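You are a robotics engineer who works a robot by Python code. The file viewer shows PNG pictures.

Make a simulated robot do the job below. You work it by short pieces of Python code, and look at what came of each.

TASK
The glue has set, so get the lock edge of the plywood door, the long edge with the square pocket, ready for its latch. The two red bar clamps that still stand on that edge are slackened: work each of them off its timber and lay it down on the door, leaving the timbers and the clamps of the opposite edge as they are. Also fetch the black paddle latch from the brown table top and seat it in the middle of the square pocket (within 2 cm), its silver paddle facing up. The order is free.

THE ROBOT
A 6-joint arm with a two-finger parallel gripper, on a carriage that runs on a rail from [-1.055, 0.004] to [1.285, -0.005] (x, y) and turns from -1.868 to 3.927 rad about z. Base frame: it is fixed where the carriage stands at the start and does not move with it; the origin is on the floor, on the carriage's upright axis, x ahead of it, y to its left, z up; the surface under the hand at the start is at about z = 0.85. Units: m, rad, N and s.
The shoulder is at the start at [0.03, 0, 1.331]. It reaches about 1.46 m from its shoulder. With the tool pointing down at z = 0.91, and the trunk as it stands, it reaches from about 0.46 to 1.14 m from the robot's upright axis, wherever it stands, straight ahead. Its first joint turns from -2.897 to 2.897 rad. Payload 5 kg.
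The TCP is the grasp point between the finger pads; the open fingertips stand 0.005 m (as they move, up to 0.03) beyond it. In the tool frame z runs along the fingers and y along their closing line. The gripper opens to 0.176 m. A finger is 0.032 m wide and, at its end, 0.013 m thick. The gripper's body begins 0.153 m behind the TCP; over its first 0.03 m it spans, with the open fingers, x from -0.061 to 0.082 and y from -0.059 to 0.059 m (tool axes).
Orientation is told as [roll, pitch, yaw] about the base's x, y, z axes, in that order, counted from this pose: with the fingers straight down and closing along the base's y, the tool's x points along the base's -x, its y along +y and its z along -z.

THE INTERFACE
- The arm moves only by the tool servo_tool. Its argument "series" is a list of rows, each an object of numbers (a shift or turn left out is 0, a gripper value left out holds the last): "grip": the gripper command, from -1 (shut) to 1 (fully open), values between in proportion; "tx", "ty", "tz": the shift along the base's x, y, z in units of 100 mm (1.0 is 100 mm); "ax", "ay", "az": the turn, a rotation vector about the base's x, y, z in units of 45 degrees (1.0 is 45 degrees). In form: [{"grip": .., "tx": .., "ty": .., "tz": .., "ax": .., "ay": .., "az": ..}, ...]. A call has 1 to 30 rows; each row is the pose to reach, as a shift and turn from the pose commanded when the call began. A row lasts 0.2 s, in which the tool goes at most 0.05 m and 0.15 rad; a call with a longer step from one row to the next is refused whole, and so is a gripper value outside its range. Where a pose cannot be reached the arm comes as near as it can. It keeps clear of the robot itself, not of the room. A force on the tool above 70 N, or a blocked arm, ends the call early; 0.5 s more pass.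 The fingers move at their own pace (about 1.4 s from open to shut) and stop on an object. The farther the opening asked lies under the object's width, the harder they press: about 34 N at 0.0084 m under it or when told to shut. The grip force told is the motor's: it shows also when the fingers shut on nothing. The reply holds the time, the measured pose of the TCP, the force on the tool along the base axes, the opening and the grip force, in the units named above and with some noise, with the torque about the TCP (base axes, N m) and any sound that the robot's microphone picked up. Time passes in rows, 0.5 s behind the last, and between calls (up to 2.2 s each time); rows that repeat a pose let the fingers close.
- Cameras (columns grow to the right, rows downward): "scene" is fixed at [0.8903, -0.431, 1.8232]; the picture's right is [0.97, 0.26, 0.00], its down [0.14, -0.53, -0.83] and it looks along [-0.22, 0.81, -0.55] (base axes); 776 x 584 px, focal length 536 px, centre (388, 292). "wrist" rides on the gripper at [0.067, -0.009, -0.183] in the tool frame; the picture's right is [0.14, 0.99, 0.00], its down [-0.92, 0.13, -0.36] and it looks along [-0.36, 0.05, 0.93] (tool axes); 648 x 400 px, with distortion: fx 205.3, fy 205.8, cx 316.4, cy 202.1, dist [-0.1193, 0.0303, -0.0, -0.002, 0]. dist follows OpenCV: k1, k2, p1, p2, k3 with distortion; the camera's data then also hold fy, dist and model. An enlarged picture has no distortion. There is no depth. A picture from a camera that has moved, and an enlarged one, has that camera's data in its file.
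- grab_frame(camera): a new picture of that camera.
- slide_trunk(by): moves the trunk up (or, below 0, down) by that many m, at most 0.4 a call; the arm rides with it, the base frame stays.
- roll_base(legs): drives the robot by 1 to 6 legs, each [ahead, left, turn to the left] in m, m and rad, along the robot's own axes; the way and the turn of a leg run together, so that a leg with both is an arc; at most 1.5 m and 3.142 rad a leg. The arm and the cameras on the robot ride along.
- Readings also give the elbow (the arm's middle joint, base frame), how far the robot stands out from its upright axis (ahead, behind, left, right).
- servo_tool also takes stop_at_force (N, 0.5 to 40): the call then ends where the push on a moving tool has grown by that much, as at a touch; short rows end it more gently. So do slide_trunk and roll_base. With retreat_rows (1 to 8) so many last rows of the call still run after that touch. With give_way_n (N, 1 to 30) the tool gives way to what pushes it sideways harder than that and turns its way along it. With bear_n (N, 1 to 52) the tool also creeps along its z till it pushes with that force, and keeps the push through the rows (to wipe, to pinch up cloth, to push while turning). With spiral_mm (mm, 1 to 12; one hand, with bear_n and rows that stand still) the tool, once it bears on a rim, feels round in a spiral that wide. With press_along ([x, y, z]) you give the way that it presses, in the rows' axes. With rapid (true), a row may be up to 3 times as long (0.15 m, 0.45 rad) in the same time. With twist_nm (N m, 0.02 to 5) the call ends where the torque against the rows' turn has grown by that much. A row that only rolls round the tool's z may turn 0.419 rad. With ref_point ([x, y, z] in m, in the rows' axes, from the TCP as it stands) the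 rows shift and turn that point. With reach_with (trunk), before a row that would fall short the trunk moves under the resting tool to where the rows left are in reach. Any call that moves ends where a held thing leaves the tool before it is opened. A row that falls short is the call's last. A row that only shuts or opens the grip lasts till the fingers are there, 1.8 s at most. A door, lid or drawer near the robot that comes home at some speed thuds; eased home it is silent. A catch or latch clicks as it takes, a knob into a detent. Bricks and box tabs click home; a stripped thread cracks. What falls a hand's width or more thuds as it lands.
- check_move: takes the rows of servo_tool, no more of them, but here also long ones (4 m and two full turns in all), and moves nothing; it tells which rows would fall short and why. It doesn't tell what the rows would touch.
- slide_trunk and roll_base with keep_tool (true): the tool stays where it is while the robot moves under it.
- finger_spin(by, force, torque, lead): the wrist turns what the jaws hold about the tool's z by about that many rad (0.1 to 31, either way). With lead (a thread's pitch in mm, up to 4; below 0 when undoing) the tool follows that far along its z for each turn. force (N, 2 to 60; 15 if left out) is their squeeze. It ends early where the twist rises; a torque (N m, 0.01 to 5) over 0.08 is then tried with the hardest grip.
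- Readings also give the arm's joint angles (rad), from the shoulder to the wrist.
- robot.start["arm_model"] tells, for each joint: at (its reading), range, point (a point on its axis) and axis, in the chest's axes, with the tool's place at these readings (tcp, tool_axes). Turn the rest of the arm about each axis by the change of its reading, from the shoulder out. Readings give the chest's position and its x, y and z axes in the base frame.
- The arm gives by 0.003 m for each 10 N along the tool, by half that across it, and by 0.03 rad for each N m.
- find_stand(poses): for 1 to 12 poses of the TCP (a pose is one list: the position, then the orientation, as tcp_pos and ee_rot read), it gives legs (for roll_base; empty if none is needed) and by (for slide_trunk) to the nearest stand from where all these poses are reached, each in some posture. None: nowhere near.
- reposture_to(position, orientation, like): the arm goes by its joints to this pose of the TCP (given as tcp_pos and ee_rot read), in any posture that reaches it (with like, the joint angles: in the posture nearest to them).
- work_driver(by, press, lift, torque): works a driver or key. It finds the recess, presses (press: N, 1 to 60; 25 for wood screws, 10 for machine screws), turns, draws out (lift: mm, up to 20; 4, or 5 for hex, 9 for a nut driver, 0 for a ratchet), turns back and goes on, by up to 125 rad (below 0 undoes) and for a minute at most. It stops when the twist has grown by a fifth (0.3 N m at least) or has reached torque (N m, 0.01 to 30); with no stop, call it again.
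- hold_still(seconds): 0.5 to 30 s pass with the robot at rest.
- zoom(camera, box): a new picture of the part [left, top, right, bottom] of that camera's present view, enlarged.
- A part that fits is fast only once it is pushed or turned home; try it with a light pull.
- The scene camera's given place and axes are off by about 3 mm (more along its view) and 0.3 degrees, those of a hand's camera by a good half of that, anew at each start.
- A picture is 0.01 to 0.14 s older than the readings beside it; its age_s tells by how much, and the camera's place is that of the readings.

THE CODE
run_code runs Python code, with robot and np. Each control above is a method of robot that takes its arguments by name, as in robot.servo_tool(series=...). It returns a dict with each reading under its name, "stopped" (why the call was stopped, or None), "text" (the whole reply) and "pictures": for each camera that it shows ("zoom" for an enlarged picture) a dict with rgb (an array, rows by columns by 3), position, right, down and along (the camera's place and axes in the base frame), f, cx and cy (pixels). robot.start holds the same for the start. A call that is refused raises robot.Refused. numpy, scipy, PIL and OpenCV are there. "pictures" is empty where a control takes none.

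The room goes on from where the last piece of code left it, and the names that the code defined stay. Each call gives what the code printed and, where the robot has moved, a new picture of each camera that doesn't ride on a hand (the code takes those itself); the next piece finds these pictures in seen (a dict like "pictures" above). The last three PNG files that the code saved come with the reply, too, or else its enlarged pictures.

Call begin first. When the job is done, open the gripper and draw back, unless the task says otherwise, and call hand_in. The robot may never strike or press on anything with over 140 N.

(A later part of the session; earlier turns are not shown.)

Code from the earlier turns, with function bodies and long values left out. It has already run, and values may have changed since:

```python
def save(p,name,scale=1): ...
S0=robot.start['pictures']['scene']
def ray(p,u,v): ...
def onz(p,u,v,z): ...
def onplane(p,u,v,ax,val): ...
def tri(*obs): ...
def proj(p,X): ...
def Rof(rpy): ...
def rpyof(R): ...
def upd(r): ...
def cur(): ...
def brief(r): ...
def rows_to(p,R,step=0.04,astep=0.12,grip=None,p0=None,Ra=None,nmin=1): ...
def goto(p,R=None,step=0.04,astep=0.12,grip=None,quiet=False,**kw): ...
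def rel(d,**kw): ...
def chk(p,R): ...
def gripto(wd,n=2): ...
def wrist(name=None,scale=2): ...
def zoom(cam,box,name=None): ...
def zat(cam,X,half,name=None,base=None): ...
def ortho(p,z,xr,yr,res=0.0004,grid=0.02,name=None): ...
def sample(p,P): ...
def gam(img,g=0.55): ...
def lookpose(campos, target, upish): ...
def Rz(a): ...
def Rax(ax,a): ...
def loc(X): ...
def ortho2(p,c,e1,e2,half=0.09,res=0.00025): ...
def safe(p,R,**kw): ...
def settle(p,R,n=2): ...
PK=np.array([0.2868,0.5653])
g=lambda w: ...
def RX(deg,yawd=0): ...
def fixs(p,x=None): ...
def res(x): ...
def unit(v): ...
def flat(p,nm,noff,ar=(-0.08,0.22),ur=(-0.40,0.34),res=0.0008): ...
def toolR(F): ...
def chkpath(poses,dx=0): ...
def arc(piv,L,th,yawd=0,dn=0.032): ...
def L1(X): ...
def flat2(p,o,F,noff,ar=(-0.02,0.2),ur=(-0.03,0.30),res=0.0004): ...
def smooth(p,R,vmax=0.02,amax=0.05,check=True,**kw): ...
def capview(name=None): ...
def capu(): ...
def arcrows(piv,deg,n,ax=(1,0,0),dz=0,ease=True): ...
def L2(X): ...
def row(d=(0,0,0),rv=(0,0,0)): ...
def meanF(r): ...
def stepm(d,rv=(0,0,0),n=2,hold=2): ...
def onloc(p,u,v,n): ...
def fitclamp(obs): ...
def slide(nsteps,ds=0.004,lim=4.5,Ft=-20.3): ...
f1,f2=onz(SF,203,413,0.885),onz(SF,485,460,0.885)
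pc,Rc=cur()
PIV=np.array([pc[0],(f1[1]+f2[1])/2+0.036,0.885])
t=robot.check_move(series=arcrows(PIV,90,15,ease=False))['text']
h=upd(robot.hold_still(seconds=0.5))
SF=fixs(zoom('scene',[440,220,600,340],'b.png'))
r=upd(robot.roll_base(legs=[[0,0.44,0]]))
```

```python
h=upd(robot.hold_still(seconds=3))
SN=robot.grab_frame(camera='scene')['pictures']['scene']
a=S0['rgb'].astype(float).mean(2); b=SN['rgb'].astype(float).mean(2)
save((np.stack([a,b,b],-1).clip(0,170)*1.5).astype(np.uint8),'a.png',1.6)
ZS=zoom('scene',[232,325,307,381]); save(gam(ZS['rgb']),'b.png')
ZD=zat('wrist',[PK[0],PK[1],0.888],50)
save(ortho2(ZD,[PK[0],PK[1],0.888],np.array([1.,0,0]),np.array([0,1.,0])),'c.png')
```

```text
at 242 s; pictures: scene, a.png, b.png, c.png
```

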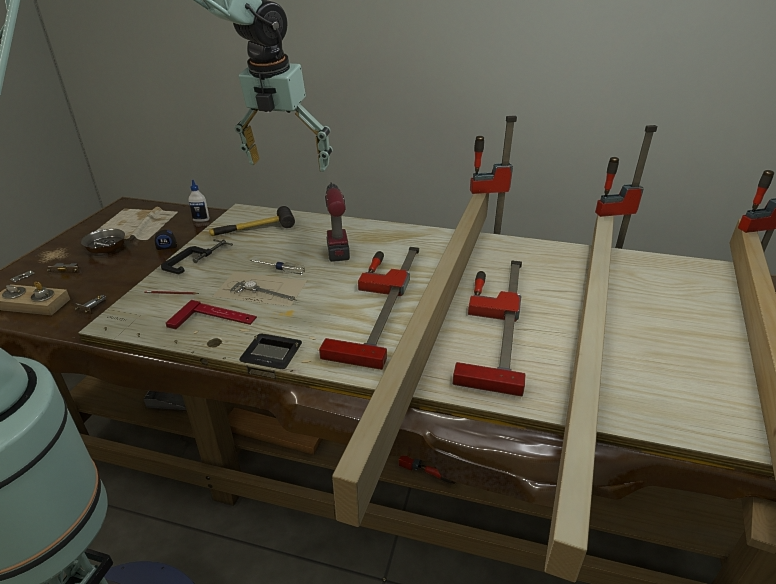

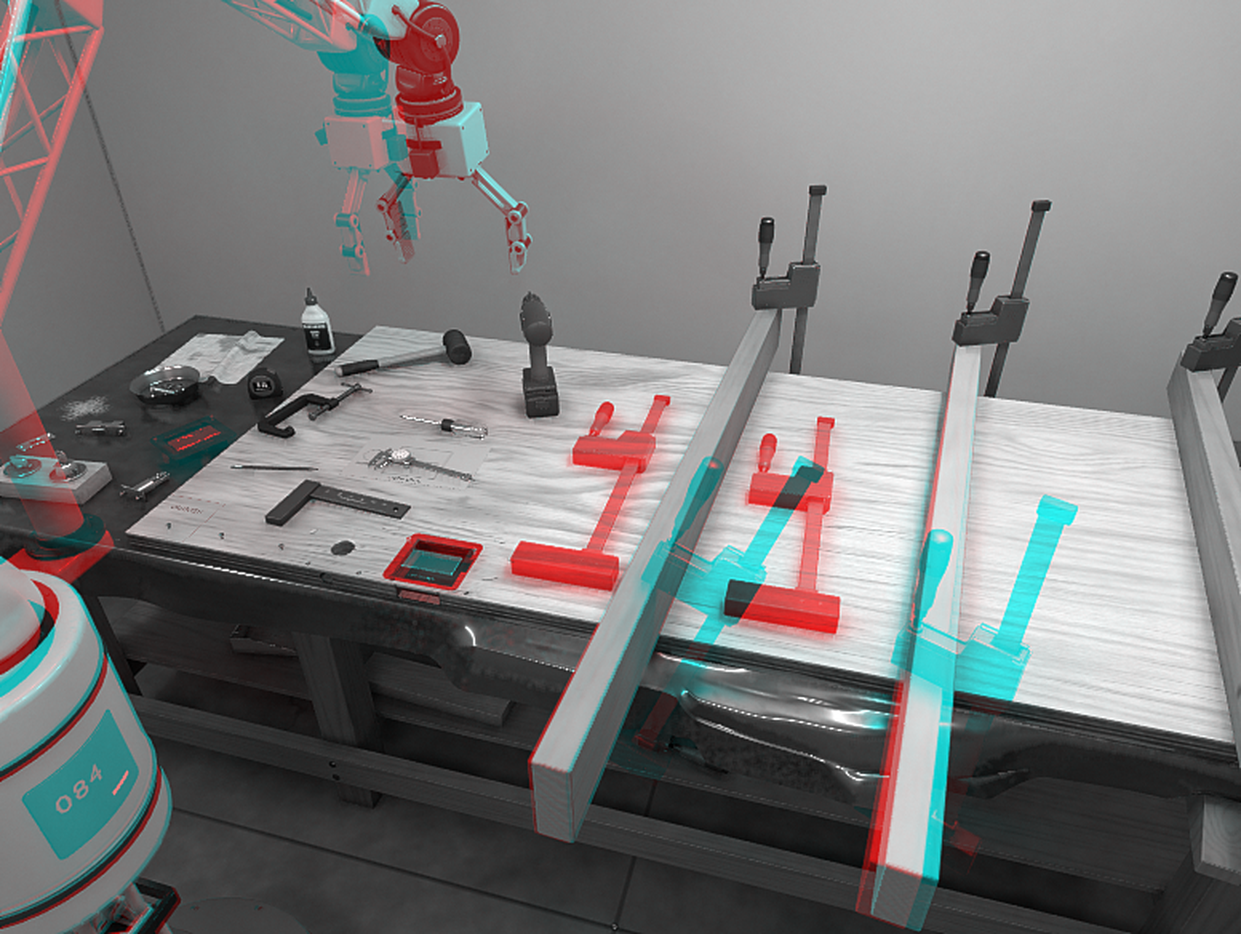

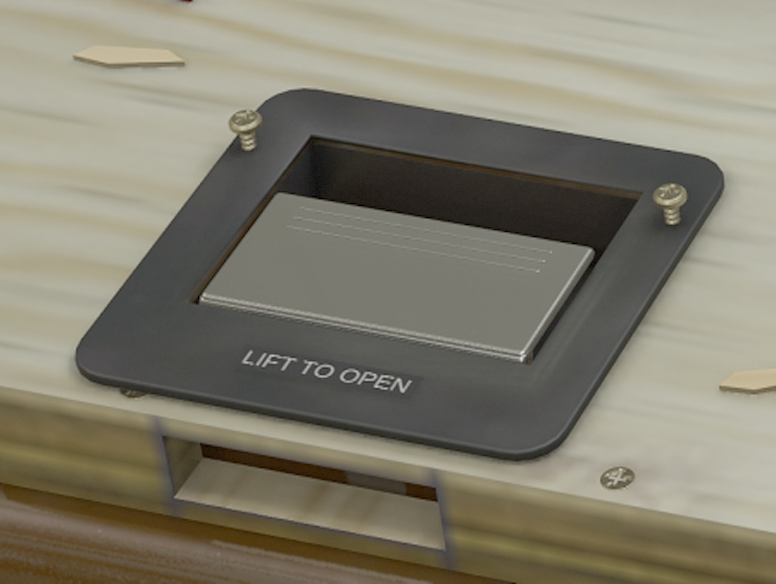

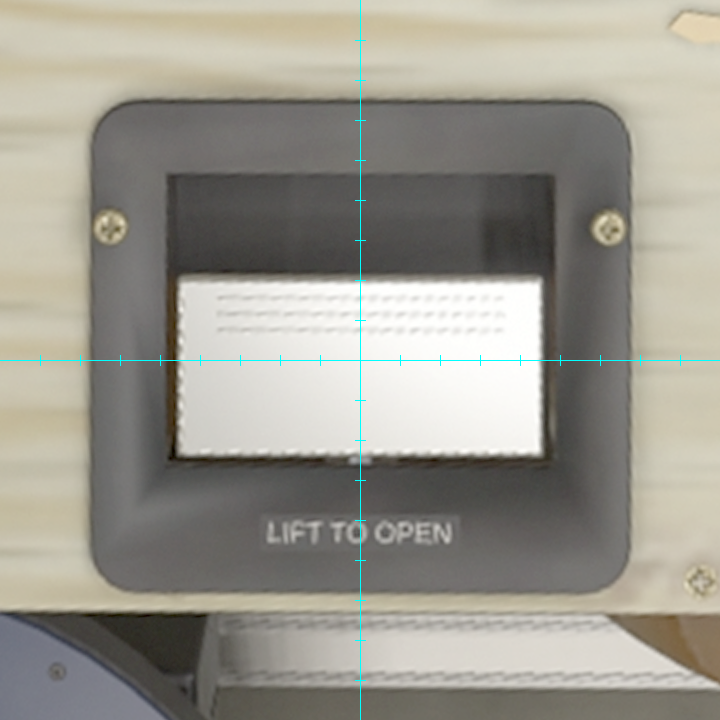

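Request:
hand_in()

```text
Handed in.
```

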